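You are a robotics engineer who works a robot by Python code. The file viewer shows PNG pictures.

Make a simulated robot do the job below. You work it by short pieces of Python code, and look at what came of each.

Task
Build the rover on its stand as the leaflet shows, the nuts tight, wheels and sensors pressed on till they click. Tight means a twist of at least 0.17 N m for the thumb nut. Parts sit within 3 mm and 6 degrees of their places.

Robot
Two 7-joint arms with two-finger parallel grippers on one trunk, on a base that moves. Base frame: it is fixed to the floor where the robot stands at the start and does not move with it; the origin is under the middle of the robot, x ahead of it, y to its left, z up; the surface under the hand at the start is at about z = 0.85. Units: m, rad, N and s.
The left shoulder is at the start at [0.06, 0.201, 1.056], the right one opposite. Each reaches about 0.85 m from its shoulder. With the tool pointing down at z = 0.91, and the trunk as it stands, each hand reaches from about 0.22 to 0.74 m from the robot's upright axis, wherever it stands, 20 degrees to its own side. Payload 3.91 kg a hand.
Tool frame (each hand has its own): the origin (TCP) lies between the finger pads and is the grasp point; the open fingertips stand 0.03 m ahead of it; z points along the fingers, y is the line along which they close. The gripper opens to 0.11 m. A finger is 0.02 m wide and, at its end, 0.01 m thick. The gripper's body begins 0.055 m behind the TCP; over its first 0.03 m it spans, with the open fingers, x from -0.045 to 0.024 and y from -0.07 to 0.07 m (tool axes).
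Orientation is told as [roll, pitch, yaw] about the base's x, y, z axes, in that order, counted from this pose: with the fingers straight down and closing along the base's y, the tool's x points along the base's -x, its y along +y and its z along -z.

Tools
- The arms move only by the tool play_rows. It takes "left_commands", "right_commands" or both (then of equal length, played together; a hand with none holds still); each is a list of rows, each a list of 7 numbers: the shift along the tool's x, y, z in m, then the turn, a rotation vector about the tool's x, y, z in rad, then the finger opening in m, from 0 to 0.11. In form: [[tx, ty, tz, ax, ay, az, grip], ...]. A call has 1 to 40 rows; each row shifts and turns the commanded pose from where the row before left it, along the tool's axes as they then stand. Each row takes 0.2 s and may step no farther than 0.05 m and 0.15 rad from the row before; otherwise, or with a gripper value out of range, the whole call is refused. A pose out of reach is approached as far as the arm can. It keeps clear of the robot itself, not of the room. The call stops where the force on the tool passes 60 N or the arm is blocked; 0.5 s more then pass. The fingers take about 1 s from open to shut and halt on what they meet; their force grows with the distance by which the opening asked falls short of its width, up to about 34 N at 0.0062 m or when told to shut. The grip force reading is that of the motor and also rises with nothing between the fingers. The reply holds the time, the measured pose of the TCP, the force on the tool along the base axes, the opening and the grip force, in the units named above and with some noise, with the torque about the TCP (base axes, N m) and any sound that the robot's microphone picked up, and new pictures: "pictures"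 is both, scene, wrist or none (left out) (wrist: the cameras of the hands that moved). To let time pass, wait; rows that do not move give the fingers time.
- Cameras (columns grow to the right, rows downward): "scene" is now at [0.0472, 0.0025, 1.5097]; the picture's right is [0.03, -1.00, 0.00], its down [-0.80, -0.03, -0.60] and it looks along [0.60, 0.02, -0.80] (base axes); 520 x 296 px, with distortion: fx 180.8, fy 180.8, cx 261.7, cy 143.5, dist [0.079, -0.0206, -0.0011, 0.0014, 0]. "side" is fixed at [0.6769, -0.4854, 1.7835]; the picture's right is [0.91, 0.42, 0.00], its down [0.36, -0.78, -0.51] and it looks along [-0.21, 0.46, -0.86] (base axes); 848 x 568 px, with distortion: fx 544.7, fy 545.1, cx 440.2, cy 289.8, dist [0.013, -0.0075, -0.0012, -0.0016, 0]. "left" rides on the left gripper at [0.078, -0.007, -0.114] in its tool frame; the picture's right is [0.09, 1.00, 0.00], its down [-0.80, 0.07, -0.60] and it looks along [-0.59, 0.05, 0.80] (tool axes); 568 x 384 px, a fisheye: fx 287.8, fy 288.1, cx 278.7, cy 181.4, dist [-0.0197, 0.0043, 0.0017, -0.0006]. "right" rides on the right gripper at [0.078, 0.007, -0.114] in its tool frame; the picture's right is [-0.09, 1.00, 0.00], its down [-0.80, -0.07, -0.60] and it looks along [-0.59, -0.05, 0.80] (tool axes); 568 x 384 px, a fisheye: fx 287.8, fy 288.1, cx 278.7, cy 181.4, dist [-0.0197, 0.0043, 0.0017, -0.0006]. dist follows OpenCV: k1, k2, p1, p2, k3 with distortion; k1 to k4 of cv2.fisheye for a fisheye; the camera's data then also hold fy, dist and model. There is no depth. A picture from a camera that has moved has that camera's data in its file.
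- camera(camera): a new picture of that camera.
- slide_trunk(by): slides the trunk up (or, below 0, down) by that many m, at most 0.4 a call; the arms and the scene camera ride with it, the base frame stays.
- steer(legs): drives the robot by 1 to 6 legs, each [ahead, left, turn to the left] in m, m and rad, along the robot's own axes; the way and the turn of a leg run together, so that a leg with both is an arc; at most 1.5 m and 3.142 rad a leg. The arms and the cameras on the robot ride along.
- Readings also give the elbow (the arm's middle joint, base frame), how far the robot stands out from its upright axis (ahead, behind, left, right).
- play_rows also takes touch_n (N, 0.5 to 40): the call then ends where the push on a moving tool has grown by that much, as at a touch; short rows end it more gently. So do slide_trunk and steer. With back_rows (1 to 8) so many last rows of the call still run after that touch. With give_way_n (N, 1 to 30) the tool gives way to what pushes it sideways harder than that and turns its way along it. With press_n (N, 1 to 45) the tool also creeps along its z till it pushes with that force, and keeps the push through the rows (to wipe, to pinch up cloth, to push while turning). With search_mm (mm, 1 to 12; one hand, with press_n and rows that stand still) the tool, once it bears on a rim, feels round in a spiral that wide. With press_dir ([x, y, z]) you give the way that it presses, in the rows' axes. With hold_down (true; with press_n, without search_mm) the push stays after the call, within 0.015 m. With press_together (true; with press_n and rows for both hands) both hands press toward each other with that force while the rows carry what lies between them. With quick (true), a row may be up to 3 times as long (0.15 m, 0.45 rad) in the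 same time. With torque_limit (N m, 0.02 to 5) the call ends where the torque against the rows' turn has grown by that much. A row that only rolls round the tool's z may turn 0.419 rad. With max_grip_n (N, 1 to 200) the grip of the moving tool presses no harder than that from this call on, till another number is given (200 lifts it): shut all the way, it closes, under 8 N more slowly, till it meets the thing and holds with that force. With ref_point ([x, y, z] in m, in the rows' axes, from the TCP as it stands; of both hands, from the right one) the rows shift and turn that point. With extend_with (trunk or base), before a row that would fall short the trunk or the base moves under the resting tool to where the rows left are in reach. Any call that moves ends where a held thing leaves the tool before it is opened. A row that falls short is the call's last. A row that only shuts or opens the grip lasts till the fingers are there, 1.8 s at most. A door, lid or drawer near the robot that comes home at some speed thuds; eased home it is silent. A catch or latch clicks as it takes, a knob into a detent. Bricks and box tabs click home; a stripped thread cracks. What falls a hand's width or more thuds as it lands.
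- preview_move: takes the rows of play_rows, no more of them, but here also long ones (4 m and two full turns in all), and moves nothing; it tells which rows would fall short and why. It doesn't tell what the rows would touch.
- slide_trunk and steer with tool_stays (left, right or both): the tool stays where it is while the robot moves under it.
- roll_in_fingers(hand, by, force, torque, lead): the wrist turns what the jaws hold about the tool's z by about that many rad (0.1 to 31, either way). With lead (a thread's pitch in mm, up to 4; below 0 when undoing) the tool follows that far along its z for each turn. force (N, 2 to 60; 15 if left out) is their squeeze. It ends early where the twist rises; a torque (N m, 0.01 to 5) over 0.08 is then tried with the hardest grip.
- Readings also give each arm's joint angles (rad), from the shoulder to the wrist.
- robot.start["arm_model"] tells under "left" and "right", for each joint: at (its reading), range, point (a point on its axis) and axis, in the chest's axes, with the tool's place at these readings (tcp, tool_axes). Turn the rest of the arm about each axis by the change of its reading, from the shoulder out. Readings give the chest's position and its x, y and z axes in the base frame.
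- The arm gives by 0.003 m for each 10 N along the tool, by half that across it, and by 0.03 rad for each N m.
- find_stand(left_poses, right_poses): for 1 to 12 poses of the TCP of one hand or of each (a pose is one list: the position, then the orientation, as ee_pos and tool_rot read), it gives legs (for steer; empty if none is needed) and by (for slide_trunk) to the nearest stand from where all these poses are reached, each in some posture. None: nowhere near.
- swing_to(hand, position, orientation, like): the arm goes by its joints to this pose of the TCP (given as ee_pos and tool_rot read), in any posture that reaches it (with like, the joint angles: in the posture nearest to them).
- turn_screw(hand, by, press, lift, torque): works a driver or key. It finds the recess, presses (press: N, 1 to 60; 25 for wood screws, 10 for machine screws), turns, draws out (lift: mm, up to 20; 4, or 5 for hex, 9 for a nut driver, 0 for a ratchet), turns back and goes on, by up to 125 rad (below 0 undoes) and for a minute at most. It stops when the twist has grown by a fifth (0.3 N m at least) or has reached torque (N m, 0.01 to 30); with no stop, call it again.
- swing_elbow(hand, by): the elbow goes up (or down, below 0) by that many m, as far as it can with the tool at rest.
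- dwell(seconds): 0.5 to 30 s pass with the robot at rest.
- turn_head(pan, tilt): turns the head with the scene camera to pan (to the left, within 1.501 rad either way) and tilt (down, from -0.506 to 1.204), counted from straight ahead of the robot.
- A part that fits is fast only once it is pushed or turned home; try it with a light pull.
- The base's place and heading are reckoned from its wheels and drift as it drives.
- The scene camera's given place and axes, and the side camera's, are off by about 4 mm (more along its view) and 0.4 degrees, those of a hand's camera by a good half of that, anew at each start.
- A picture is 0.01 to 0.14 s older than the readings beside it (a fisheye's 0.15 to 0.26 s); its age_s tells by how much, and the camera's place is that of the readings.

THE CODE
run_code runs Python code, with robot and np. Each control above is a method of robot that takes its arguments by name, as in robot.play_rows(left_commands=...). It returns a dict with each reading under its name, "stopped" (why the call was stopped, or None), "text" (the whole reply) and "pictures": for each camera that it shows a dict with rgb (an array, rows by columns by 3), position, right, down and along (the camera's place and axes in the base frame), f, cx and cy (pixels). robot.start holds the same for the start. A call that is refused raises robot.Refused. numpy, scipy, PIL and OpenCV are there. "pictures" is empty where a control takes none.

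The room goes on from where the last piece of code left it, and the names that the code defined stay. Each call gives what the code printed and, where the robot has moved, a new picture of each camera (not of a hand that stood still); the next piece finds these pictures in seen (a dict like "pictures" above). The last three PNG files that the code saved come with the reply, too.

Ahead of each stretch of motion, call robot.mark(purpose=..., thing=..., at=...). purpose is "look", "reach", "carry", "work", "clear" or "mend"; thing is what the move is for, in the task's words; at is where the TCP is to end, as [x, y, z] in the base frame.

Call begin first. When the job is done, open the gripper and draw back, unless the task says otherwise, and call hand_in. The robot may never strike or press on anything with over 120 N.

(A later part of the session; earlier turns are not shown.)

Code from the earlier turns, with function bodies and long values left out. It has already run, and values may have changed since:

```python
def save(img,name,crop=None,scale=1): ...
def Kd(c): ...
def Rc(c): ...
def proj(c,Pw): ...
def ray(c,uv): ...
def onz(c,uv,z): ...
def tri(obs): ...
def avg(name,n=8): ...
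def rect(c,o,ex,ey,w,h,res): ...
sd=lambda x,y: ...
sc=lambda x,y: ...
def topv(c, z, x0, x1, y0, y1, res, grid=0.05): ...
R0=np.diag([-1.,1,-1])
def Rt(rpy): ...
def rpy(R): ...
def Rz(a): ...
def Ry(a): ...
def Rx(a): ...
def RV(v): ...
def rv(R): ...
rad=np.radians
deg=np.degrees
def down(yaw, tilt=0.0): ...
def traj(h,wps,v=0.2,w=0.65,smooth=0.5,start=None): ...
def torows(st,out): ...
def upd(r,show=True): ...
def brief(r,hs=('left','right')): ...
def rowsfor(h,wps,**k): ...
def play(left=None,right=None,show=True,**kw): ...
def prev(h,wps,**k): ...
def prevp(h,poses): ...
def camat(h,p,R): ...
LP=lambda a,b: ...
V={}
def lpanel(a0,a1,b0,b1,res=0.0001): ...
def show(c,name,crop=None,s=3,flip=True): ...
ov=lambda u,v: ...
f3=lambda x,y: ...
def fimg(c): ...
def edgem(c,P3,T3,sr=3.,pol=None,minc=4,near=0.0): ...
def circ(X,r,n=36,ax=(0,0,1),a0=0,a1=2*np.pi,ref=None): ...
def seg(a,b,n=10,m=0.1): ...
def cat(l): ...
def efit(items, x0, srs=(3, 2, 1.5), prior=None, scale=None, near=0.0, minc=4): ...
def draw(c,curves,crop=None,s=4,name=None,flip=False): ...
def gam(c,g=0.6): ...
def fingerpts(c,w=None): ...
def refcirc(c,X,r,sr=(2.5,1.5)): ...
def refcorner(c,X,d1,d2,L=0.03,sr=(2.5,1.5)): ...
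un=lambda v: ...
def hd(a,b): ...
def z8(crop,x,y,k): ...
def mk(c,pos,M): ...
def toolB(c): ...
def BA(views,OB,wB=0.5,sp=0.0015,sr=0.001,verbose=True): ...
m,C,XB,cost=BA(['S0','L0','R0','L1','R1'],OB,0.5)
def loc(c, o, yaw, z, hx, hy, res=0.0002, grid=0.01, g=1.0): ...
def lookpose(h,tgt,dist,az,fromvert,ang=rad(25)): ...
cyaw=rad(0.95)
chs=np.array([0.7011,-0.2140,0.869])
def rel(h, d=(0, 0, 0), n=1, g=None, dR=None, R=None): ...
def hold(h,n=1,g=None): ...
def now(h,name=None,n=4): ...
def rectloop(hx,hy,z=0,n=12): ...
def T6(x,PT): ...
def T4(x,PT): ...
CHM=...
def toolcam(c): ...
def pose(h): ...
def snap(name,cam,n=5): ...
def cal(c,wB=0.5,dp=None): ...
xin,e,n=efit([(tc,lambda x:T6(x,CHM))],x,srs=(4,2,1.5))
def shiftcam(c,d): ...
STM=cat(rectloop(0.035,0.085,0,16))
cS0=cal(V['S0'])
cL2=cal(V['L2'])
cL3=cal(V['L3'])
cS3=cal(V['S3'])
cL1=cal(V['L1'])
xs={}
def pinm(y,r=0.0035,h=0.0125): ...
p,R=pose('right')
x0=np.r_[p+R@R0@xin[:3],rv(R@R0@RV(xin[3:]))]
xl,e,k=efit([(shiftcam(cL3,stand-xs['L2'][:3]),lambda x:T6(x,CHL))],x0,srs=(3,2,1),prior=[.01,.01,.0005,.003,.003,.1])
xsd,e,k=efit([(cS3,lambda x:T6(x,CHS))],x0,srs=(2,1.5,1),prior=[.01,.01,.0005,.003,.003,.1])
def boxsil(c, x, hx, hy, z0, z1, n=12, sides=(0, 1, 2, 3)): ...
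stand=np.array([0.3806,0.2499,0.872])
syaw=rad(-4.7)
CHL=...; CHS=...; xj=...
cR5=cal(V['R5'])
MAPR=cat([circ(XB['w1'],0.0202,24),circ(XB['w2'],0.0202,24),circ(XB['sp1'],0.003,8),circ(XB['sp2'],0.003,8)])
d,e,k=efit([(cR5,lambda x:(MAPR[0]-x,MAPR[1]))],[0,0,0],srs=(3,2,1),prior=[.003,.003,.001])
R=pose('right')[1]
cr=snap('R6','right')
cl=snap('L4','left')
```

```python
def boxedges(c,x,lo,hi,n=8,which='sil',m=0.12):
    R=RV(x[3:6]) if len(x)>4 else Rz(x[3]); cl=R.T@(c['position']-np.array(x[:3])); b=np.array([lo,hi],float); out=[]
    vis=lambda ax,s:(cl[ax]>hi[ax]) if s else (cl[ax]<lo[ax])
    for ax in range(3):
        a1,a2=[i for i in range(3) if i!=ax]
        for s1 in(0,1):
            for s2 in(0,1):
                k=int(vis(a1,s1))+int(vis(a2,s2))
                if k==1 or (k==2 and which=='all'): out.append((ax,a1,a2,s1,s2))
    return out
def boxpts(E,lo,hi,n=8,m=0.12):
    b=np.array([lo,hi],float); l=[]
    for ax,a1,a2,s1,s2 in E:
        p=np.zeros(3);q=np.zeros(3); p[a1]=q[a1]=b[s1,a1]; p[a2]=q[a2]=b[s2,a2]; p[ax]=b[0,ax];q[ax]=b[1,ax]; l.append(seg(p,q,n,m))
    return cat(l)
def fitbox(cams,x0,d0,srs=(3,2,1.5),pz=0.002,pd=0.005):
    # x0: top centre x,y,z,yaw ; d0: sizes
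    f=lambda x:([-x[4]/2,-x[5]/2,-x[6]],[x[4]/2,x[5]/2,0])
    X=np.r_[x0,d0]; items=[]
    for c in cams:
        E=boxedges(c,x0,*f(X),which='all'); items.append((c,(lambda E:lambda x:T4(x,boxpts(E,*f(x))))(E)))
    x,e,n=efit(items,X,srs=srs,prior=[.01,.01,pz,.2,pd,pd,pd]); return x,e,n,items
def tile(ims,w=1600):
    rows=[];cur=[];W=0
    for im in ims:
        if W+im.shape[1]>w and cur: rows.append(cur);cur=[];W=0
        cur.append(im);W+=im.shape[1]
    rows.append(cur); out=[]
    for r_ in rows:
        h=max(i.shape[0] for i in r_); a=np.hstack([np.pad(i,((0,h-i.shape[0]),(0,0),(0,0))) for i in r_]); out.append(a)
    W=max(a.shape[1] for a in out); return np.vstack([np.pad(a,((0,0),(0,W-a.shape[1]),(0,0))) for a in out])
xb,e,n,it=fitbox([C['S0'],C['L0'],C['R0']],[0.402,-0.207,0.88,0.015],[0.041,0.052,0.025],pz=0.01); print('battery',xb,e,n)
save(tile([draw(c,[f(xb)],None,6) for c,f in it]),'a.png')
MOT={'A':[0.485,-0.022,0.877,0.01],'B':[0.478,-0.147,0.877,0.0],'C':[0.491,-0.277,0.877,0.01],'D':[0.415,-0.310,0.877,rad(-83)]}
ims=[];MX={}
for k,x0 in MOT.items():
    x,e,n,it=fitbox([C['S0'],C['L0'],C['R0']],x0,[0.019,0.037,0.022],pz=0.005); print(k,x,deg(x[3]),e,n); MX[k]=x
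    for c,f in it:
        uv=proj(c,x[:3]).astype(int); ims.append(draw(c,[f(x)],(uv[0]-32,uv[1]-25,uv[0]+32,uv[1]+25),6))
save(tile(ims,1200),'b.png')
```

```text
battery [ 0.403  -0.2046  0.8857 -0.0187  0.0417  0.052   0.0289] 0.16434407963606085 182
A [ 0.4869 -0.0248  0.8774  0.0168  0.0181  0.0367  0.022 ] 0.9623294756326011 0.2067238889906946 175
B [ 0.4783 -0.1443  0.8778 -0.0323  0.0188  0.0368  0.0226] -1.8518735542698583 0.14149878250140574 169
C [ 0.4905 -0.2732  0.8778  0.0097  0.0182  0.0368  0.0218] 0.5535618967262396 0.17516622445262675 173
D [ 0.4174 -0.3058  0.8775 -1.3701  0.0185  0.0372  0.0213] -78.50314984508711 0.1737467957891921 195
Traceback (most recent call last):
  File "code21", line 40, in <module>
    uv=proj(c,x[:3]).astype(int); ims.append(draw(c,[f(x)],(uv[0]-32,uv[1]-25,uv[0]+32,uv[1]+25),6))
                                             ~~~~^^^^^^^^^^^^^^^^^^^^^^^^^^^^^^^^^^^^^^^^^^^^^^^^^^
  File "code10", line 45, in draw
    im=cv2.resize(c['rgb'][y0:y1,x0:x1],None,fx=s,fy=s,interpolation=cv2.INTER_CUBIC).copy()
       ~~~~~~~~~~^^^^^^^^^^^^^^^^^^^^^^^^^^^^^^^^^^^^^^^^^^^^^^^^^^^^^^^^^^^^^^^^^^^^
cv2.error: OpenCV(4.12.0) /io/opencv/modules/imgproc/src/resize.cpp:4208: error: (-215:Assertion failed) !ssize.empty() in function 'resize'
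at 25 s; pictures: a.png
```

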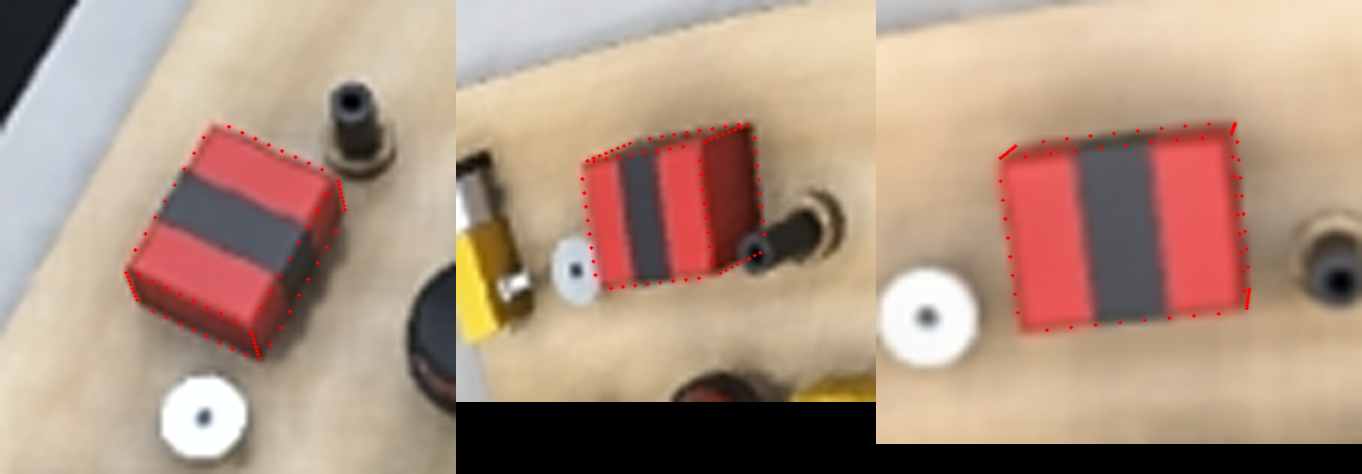

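```python
_draw=draw
def draw(c,curves,crop=None,s=4,name=None):
    if crop is not None:
        H,W=c['rgb'].shape[:2]; crop=(max(0,crop[0]),max(0,crop[1]),min(W,crop[2]),min(H,crop[3]))
    return _draw(c,curves,crop,s,name)
p,R=pose('right')
robot.mark(purpose='clear',thing='chassis',at=(p+[0,0,0.06]).tolist())
r=play(right=hold('right',1,0.066),show=False)
bg=np.array([xb[0]-0.004,xb[1],0.8857+0.03-0.017])
robot.mark(purpose='reach',thing='battery',at=bg.tolist())
r=play(right=rowsfor('right',[dict(p=p+[0,0,0.035],v=0.1),dict(p=p+[0,-0.04,0.07]),dict(p=[bg[0],bg[1]+0.04,0.975],R=down(xb[3])),dict(p=[bg[0],bg[1],0.932],v=0.1)],v=0.22))
cr=snap('R7','right'); snap('L5','left',8); snap('S5','side',8)
c=cal(cr); x,e,n,it=fitbox([c],xb[:4],xb[4:],pz=0.0005,pd=0.0003); print(x,e,n,c['P'])
draw(gam(c),[it[0][1](x)],(0,0,568,240),3,'a.png')
```

```text
t 30.1 stopped: None
  r p [0.3979, -0.2037, 0.93] rot [0.002, -0.002, -0.016] F [0.2, 0.7, 0.0] M [-0.01, -0.03, 0.01] w 0.066 gf 0.1
  > right joints allow a turn about the tool's z of: [4.014, -4.014]
[ 0.4029 -0.2036  0.8856 -0.0086  0.0417  0.0513  0.0283] 0.1946425781915624 55 [ 0.3984 -0.2037  0.9305]
at 30 s; pictures: scene, right, side, a.png
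```

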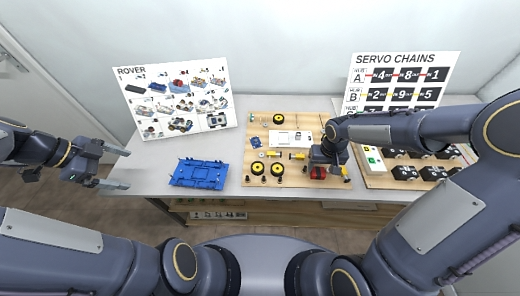

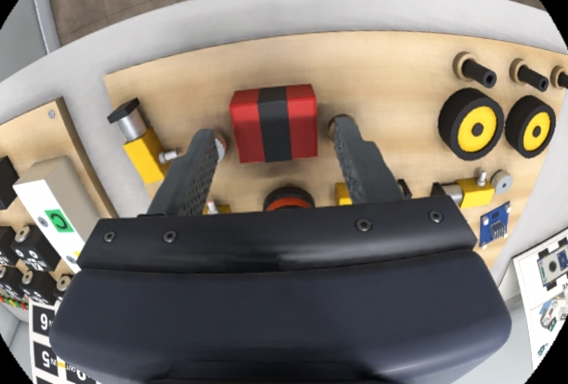

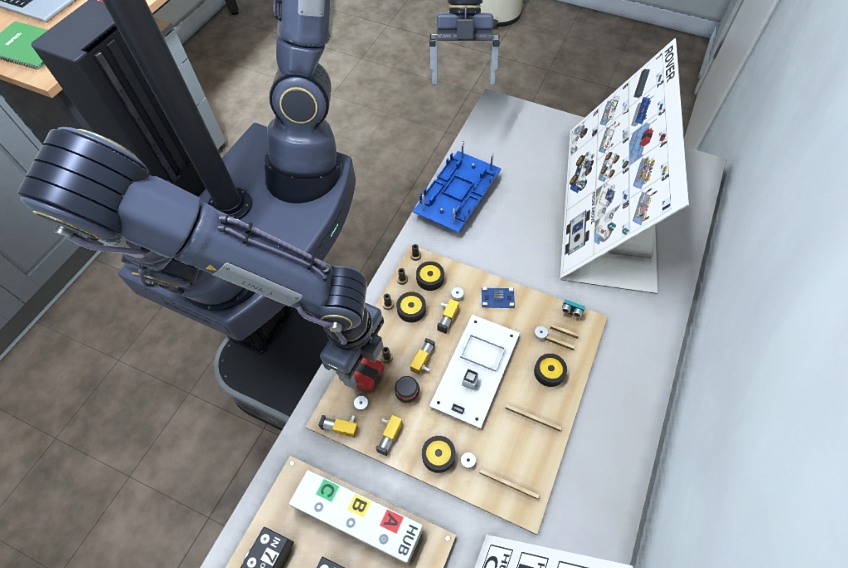

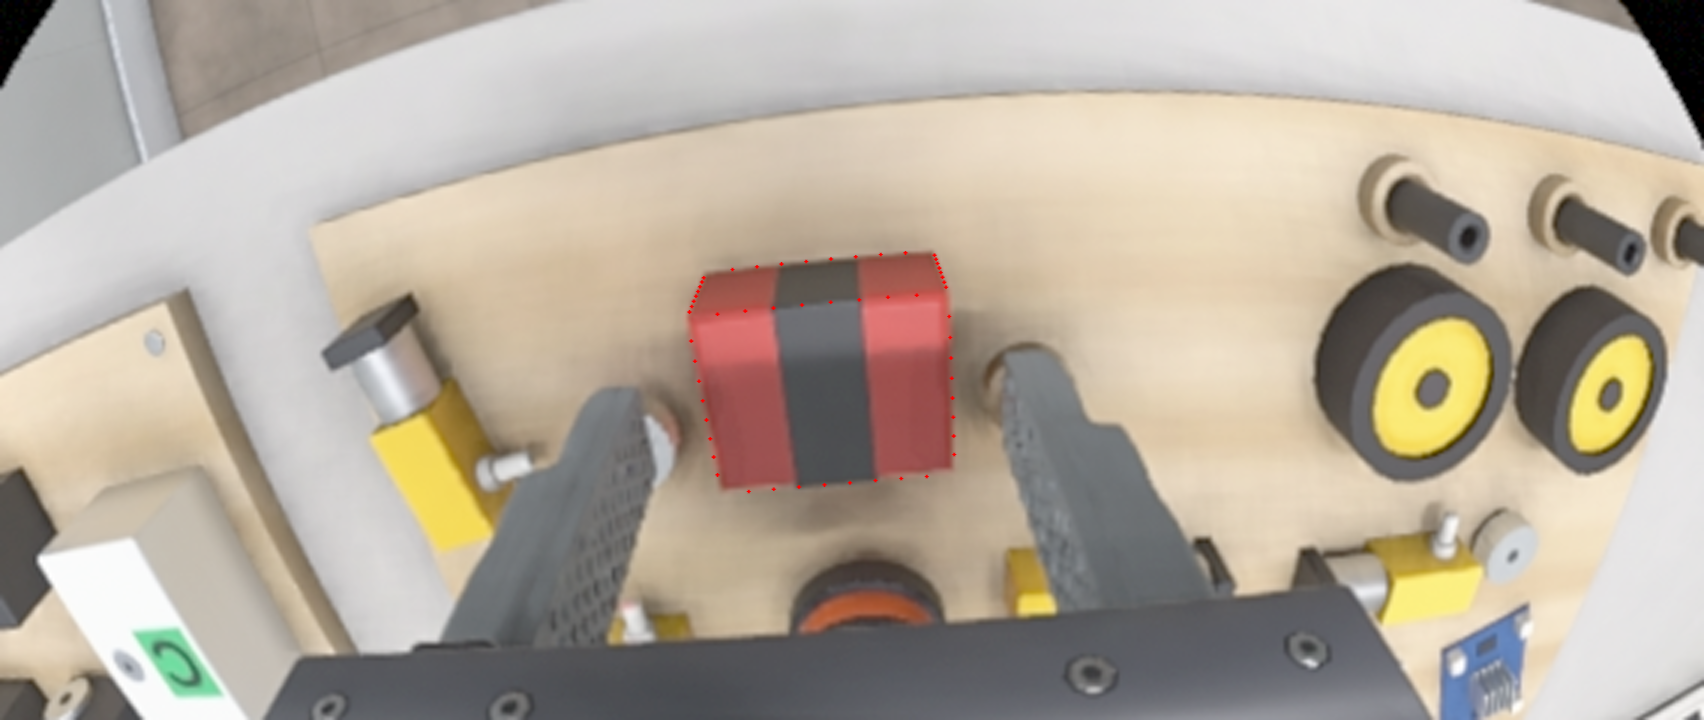

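```python
p,R=pose('right')
r=play(right=rowsfor('right',[dict(p=p+[0,0,-0.030],v=0.06)],smooth=0.3)+hold('right',1,0.0))
cr=snap('R8','right')
tc=toolcam(cr); xbi,e,n,it=fitbox([tc],[0.0045,0,-0.015,0.0],[0.0415,0.0515,0.029],pz=0.003,pd=0.0005); print('battery in hand',xbi,e,n)
draw(gam(tc),[it[0][1](xbi)],(180,40,380,210),6,'a.png')
# chassis details, in chassis frame, from pictures R1,R2,R4,R6
def inframe(c,x):
    R=RV(x[3:6]) if len(x)>4 else Rz(x[3]); return mk(c,R.T@(c['position']-np.array(x[:3])),R.T@Rc(c))
CF={}
for n in('R4','R5','R6'):
    t=toolcam(V[n]); x,e,k=efit([(t,lambda x:T6(x,CHM))],xin,srs=(3,2,1.5)); CF[n]=inframe(t,x); print(n,x,e)
for n in('R1','R2'):
    t=cal(V[n]); x,e,k=efit([(t,lambda x:T6(x,CHM))],[*chs,0,0,cyaw],srs=(3,2,1.5),prior=[1,1,1,.002,.002,1]); CF[n]=inframe(t,x); print(n,x,e)
save(np.vstack([loc(CF['R6'],[-0.02,0],0,z,0.04,0.1,0.000125,g=0.7) for z in(0.006,0.014)]),'b.png')
save(np.vstack([loc(CF['R1'],[0.04,0],0,z,0.025,0.1,0.000125,g=0.7) for z in(0.006,0.014,0.021)]),'c.png')
```

```text
t 32.3 stopped: None
  r p [0.3972, -0.2048, 0.901] rot [0.002, 0.0, -0.016] F [-0.2, -1.1, 2.0] M [0.04, -0.03, 0.03] w 0.0516 gf 33.8
  > right joints allow a turn about the tool's z of: [4.014, -3.84]
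battery in hand [ 0.0055  0.0001 -0.0153 -0.0014  0.0414  0.0517  0.0284] 0.17291669841242507 54
R4 [-0.0019 -0.     -0.0309  0.0005 -0.0089 -0.0052] 0.1352766420322143
R5 [-0.0019  0.     -0.0309 -0.0002 -0.0053 -0.0055] 0.113068598995151
R6 [-0.0019  0.0002 -0.031  -0.0049  0.0007 -0.0057] 0.12883507360861926
R1 [ 0.6995 -0.2133  0.8696 -0.     -0.0001  0.0149] 0.12630227967797245
R2 [ 0.701  -0.2122  0.8685  0.0001 -0.0009  0.0153] 0.12845549680489513
at 32 s; pictures: scene, right, side, a.png, b.png, c.png
```

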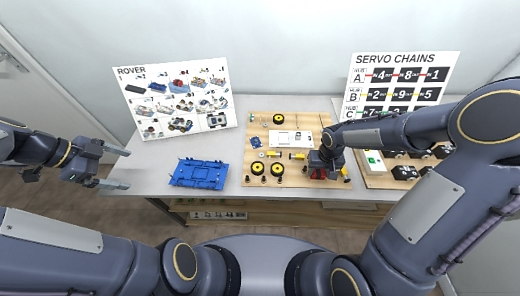

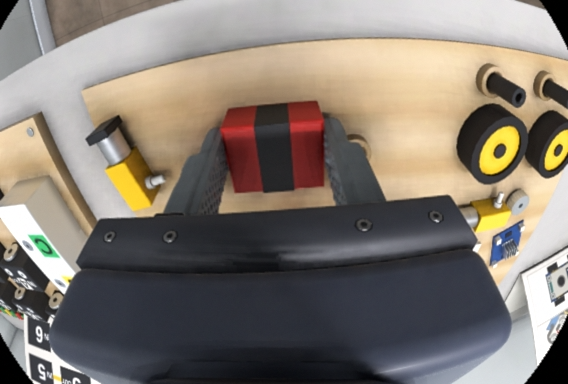

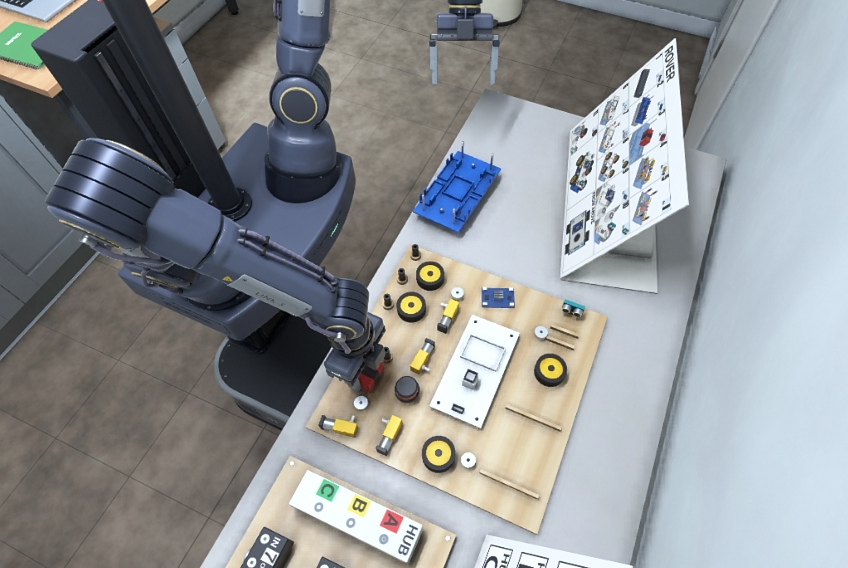

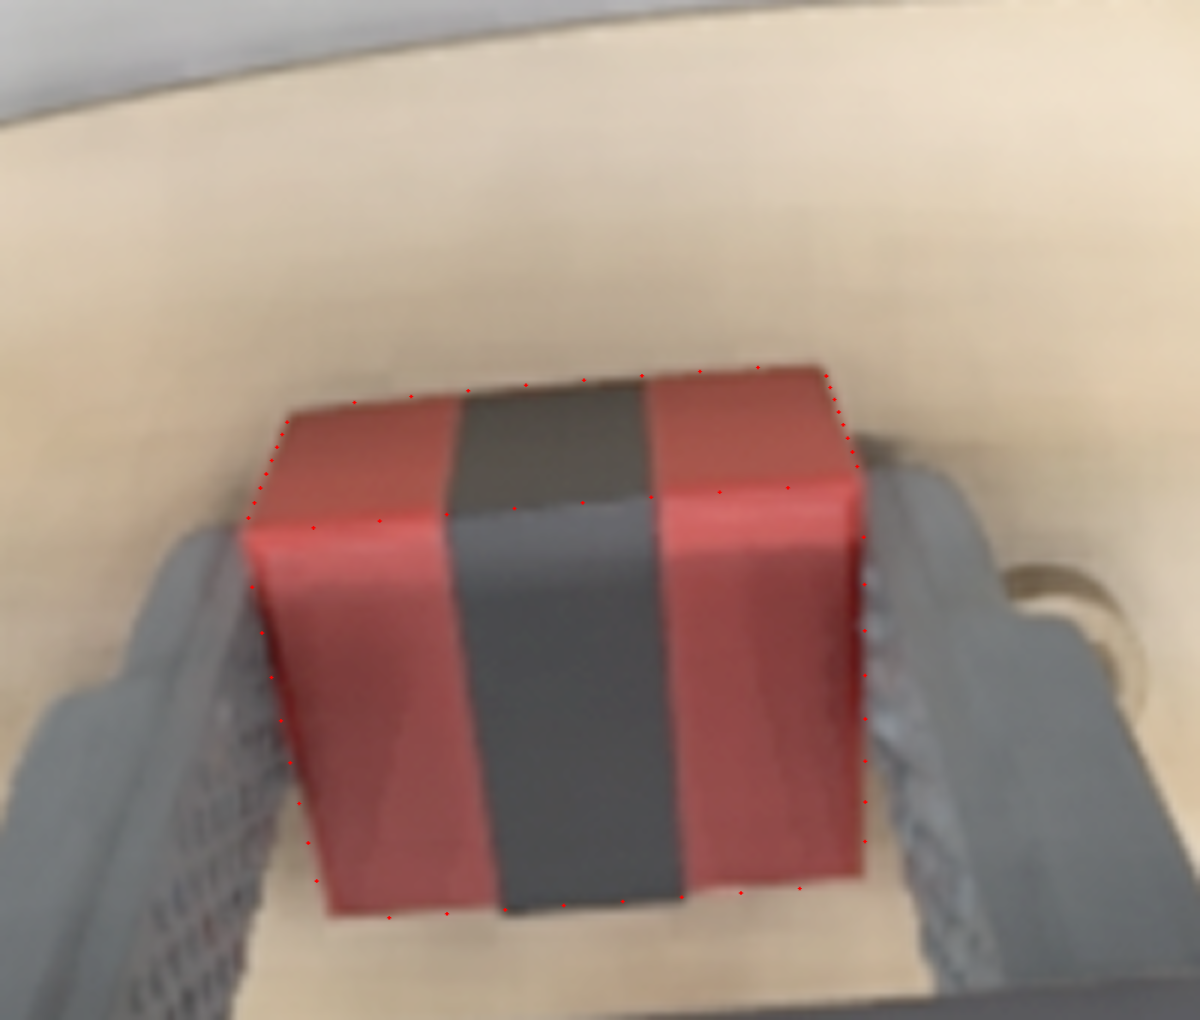

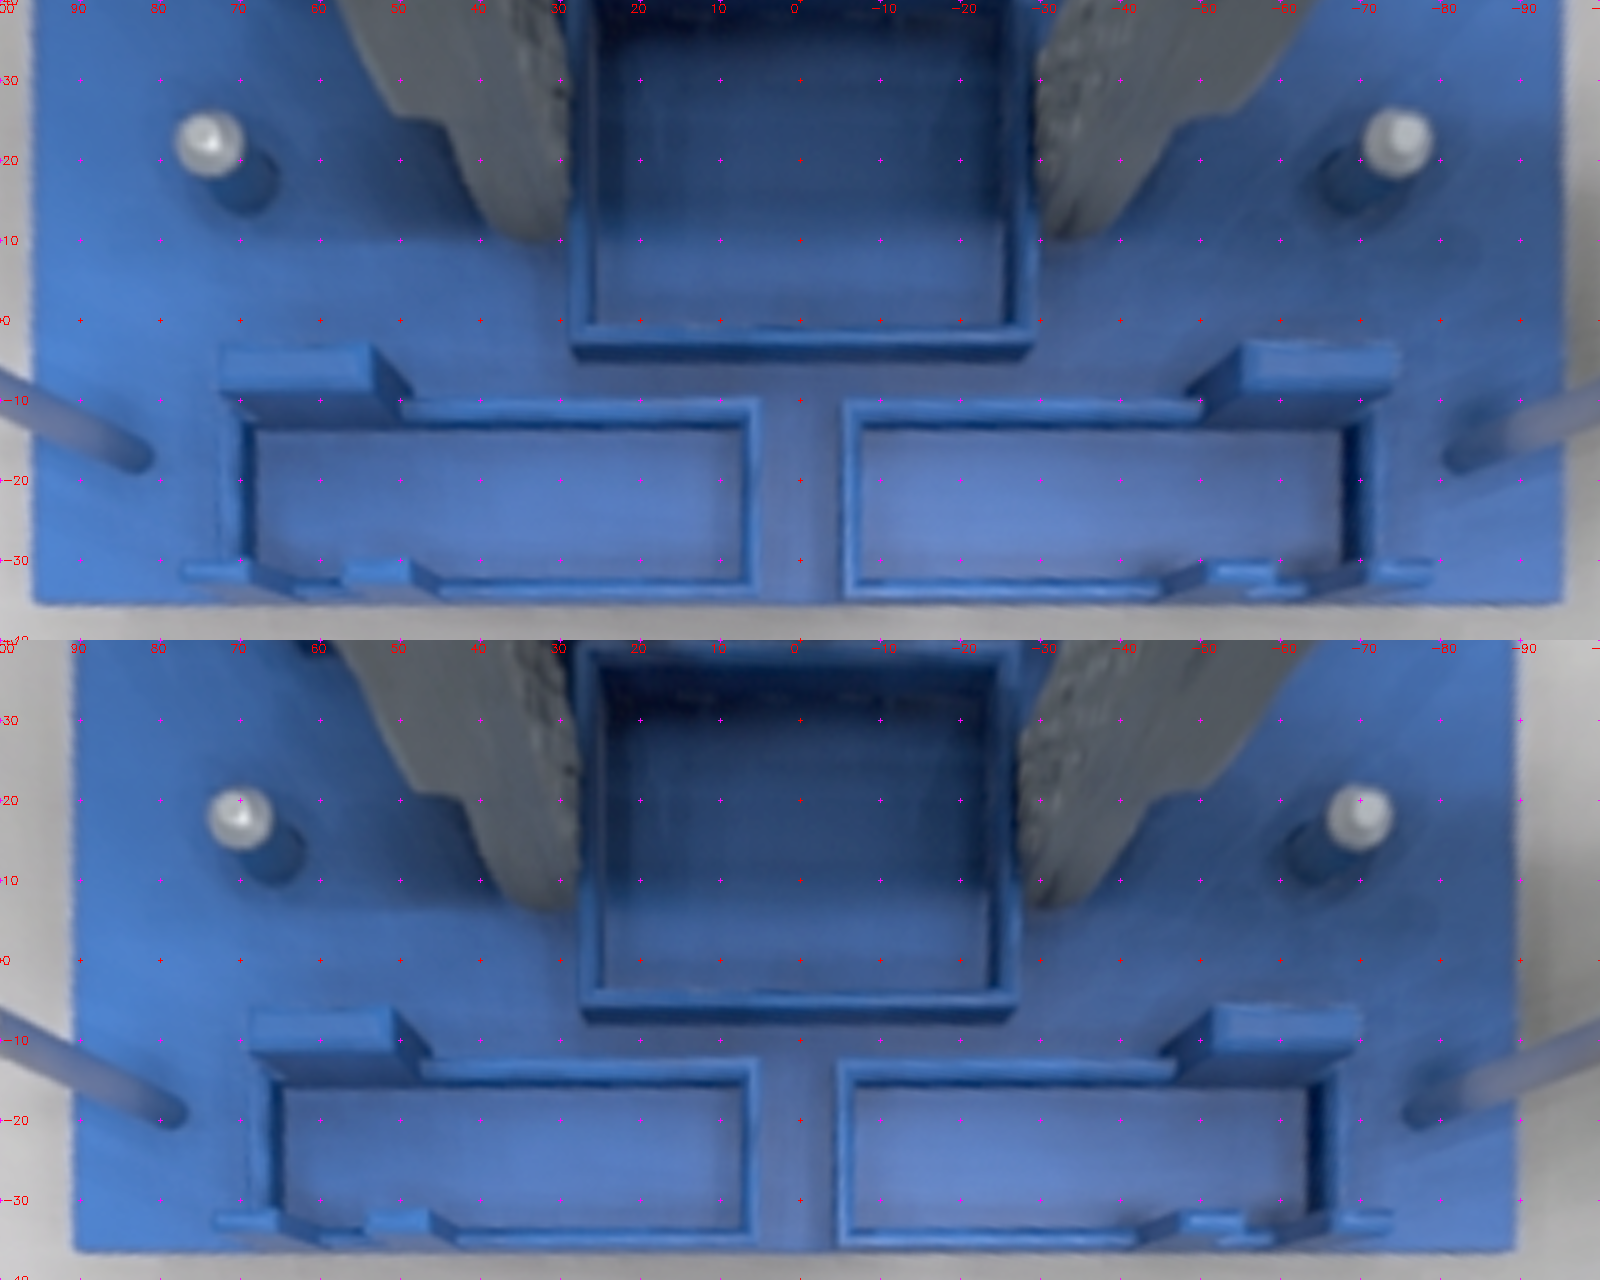

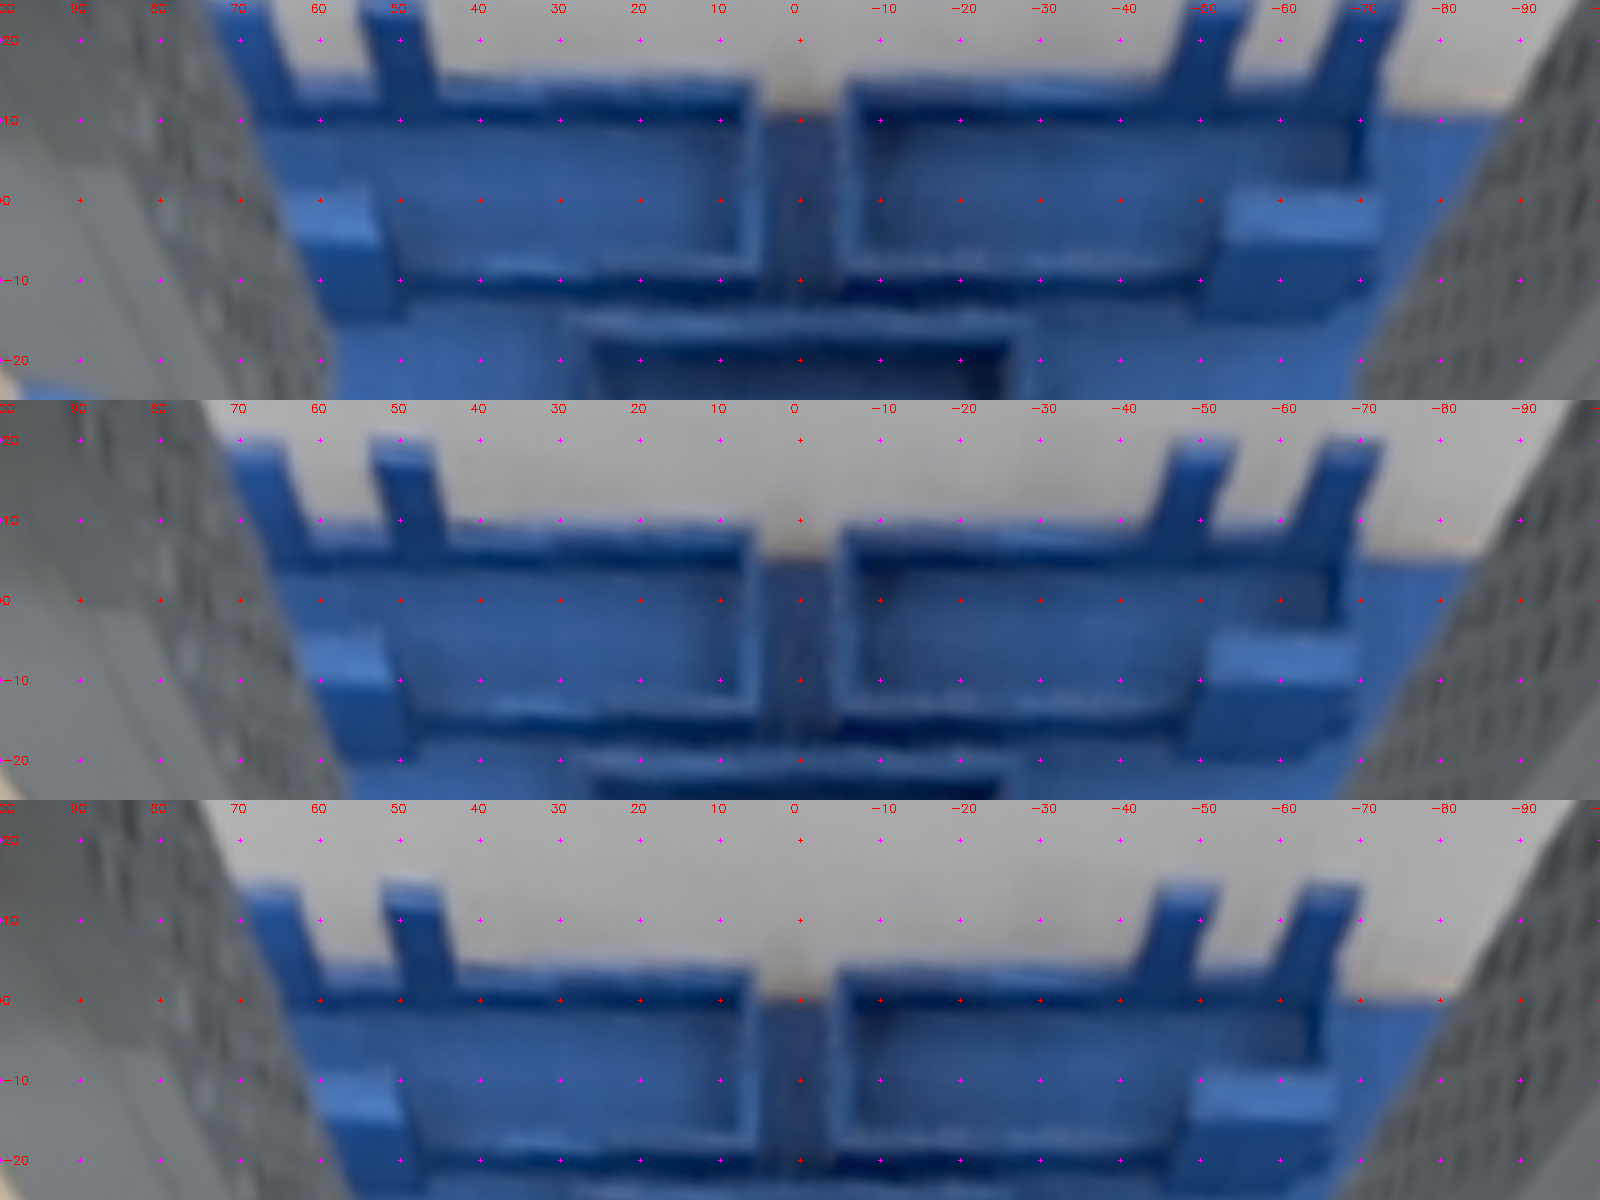

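```python
CH=np.array([0.3806,0.2499,0.8757,rad(-4.6)])   # chassis top centre + yaw
def chw(v): return CH[:3]+Rz(CH[3])@np.array(v,float)
p,R=pose('right'); Rg=down(CH[3]+0.002); pg=chw([-0.0055+0.0015,0.0005,0.0603])
robot.mark(purpose='carry',thing='battery',at=(pg-[0,0,0.013]).tolist())
r=play(right=rowsfor('right',[dict(p=p+[0,0,0.05],v=0.1),dict(p=[p[0],p[1]+0.04,0.99]),dict(p=[pg[0],pg[1]-0.025,0.99],R=Rg),dict(p=pg+[0,0,0.025],v=0.12),dict(p=pg,v=0.06)],v=0.22))
cr=snap('R9','right'); snap('L6','left')
def seatedges(sx,sy):
    z=0.007; l=[]
    l.append(seg([sx*0.030,sy*0.008,z],[sx*0.030,sy*0.046,z],8)); l.append(seg([sx*0.031,sy*0.0051,z],[sx*0.054,sy*0.0051,z],6))
    return l
CHO=cat([seg([-0.055,-0.1,0],[-0.055,0.1,0],40,0.02),seg([-0.055,0.1,0],[-0.005,0.1,0],14),seg([-0.055,-0.1,0],[-0.005,-0.1,0],14),seg([0.015,0.1,0],[0.05,0.1,0],6),seg([0.015,-0.1,0],[0.05,-0.1,0],6)]+seatedges(-1,1)+seatedges(-1,-1))
c=cal(cr); xc,e,n=efit([(c,lambda x:T6(x,CHO))],[*CH[:3],0,0,CH[3]],srs=(4,2,1.5),prior=[1,1,1,.002,.002,1]); print('chassis',xc,e,n)
tc=toolcam(cr); xbi,e,n,it=fitbox([tc],xbi[:4],[0.0415,0.0517,0.0285],pz=0.003,pd=0.0005); print('battery in hand',xbi,e,n)
cf=inframe(c,xc); Rch=RV(xc[3:]); Ru=Rch.T@c['R']@R0; Pu=Rch.T@(c['P']-xc[:3])
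print('battery bottom in chassis frame',Pu+Ru@(xbi[:3]-[0,0,0.03]),'rot',rv(Ru@Rz(xbi[3])))
draw(gam(c),[T6(xc,CHO),T6(xc,cat(rectloop(0.0233,0.0287,0.008,8)))],(60,0,480,220),4,'a.png')
```

```text
t 37.0 stopped: None
  r p [0.3778, 0.2482, 0.9366] rot [0.001, -0.002, -0.08] F [0.3, 0.0, -1.4] M [0.01, 0.05, 0.01] w 0.0516 gf 33.3
  > right joints allow a turn about the tool's z of: [2.269, -4.538]
chassis [ 0.3802  0.2487  0.8771 -0.022   0.0003 -0.0811] 0.1092862723383137 99
battery in hand [ 0.0052  0.0001 -0.0144 -0.0044  0.0418  0.0516  0.0285] 0.2704752771167618 53
battery bottom in chassis frame [ 0.0036 -0.0009  0.0152] rot [ 0.0216 -0.0011 -0.0042]
at 37 s; pictures: scene, right, side, a.png
```

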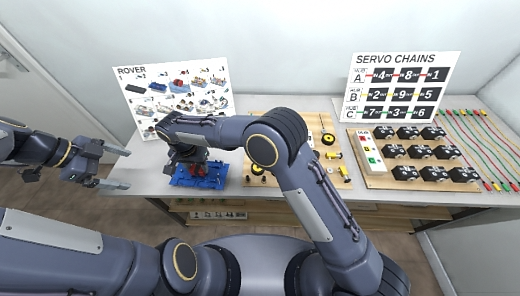

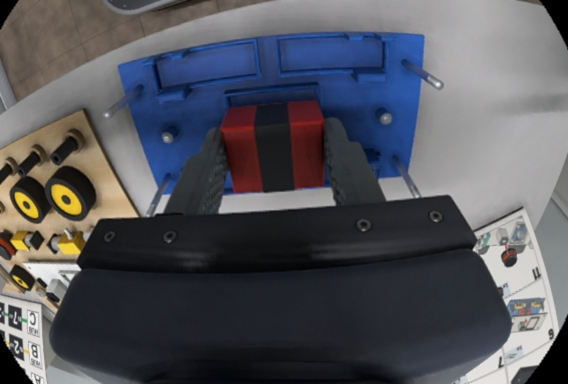

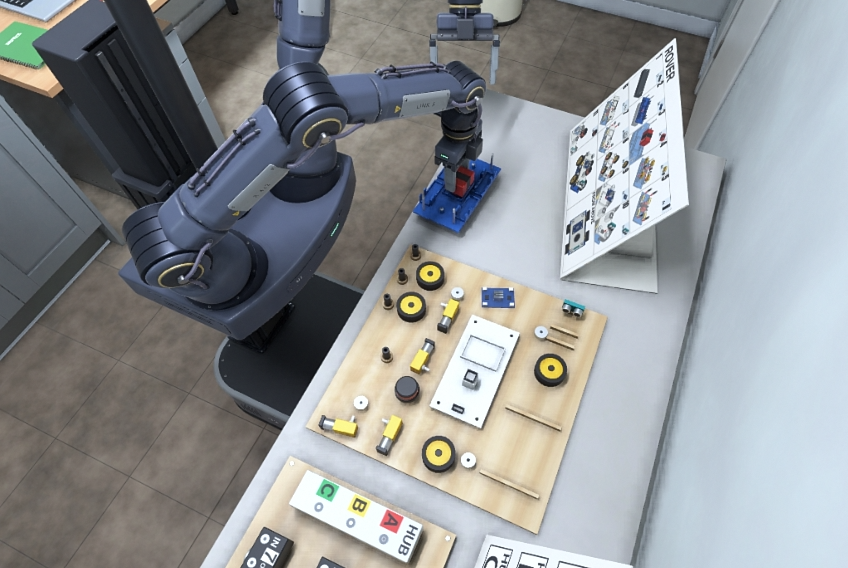

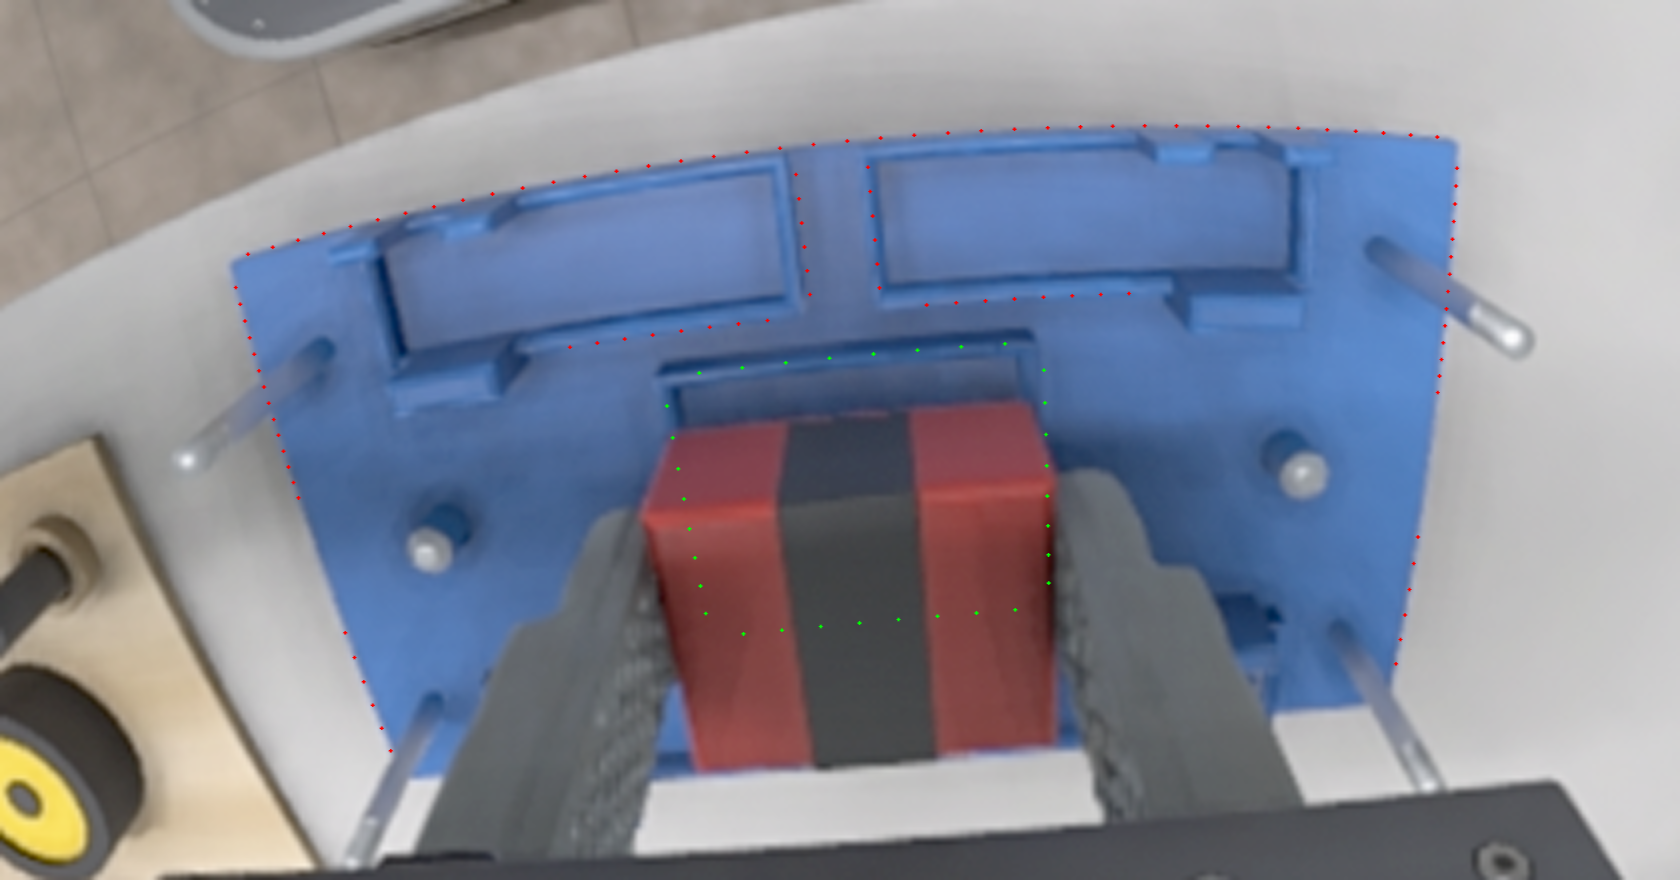

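```python
th=0.0035
CHL=cat([seg([0.055,0.1,0],[0.055,0.07,0],8),seg([-0.055,0.1,-th],[0.055,0.1,-th],20),seg([-0.055,0.1,-th],[-0.055,-0.1,-th],24),seg([-0.055,-0.1,0],[0.02,-0.1,0],12)])
CHS=cat([seg([0.055,-0.1,-th],[0.055,0.1,-th],20),seg([-0.055,-0.1,-th],[0.055,-0.1,-th],20),seg([-0.055,-0.1,0],[-0.055,-0.075,0],6),seg([-0.055,0.1,0],[0.055,0.1,0],16)])
cl=shiftcam(cal(V['L5']),stand-xs['L2'][:3]); cs=cal(V['S5'])
xj,e,k=efit([(cl,lambda x:T6(x,CHL)),(cs,lambda x:T6(x,CHS))],[*CH[:3],0,0,CH[3]],srs=(2.5,1.5,1)); print(xj,e,k)
STUD=cat([circ([sx*0.036,sy*0.086,z],0.002,8) for sx in(-1,1) for sy in(-1,1) for z in(0,0.045)])
PINS=cat([circ([0,y,z],0.0035,12) for y in(-.072,.072) for z in(0.014,)])
draw(gam(cl),[T6(xj,CHL),T4([*CH],CHL),T4([*stand,syaw],PINS),T6(xj,STUD)],(180,30,370,180),8,'a.png')
draw(gam(cs),[T6(xj,CHS),T4([*CH],CHS),T4([*stand,syaw],PINS),T6(xj,STUD)],(400,135,520,240),10,'b.png')
```

```text
[ 0.3811  0.2493  0.8786 -0.0174  0.0243 -0.0666] 0.17927955888728603 112
at 37 s; pictures: a.png, b.png
```

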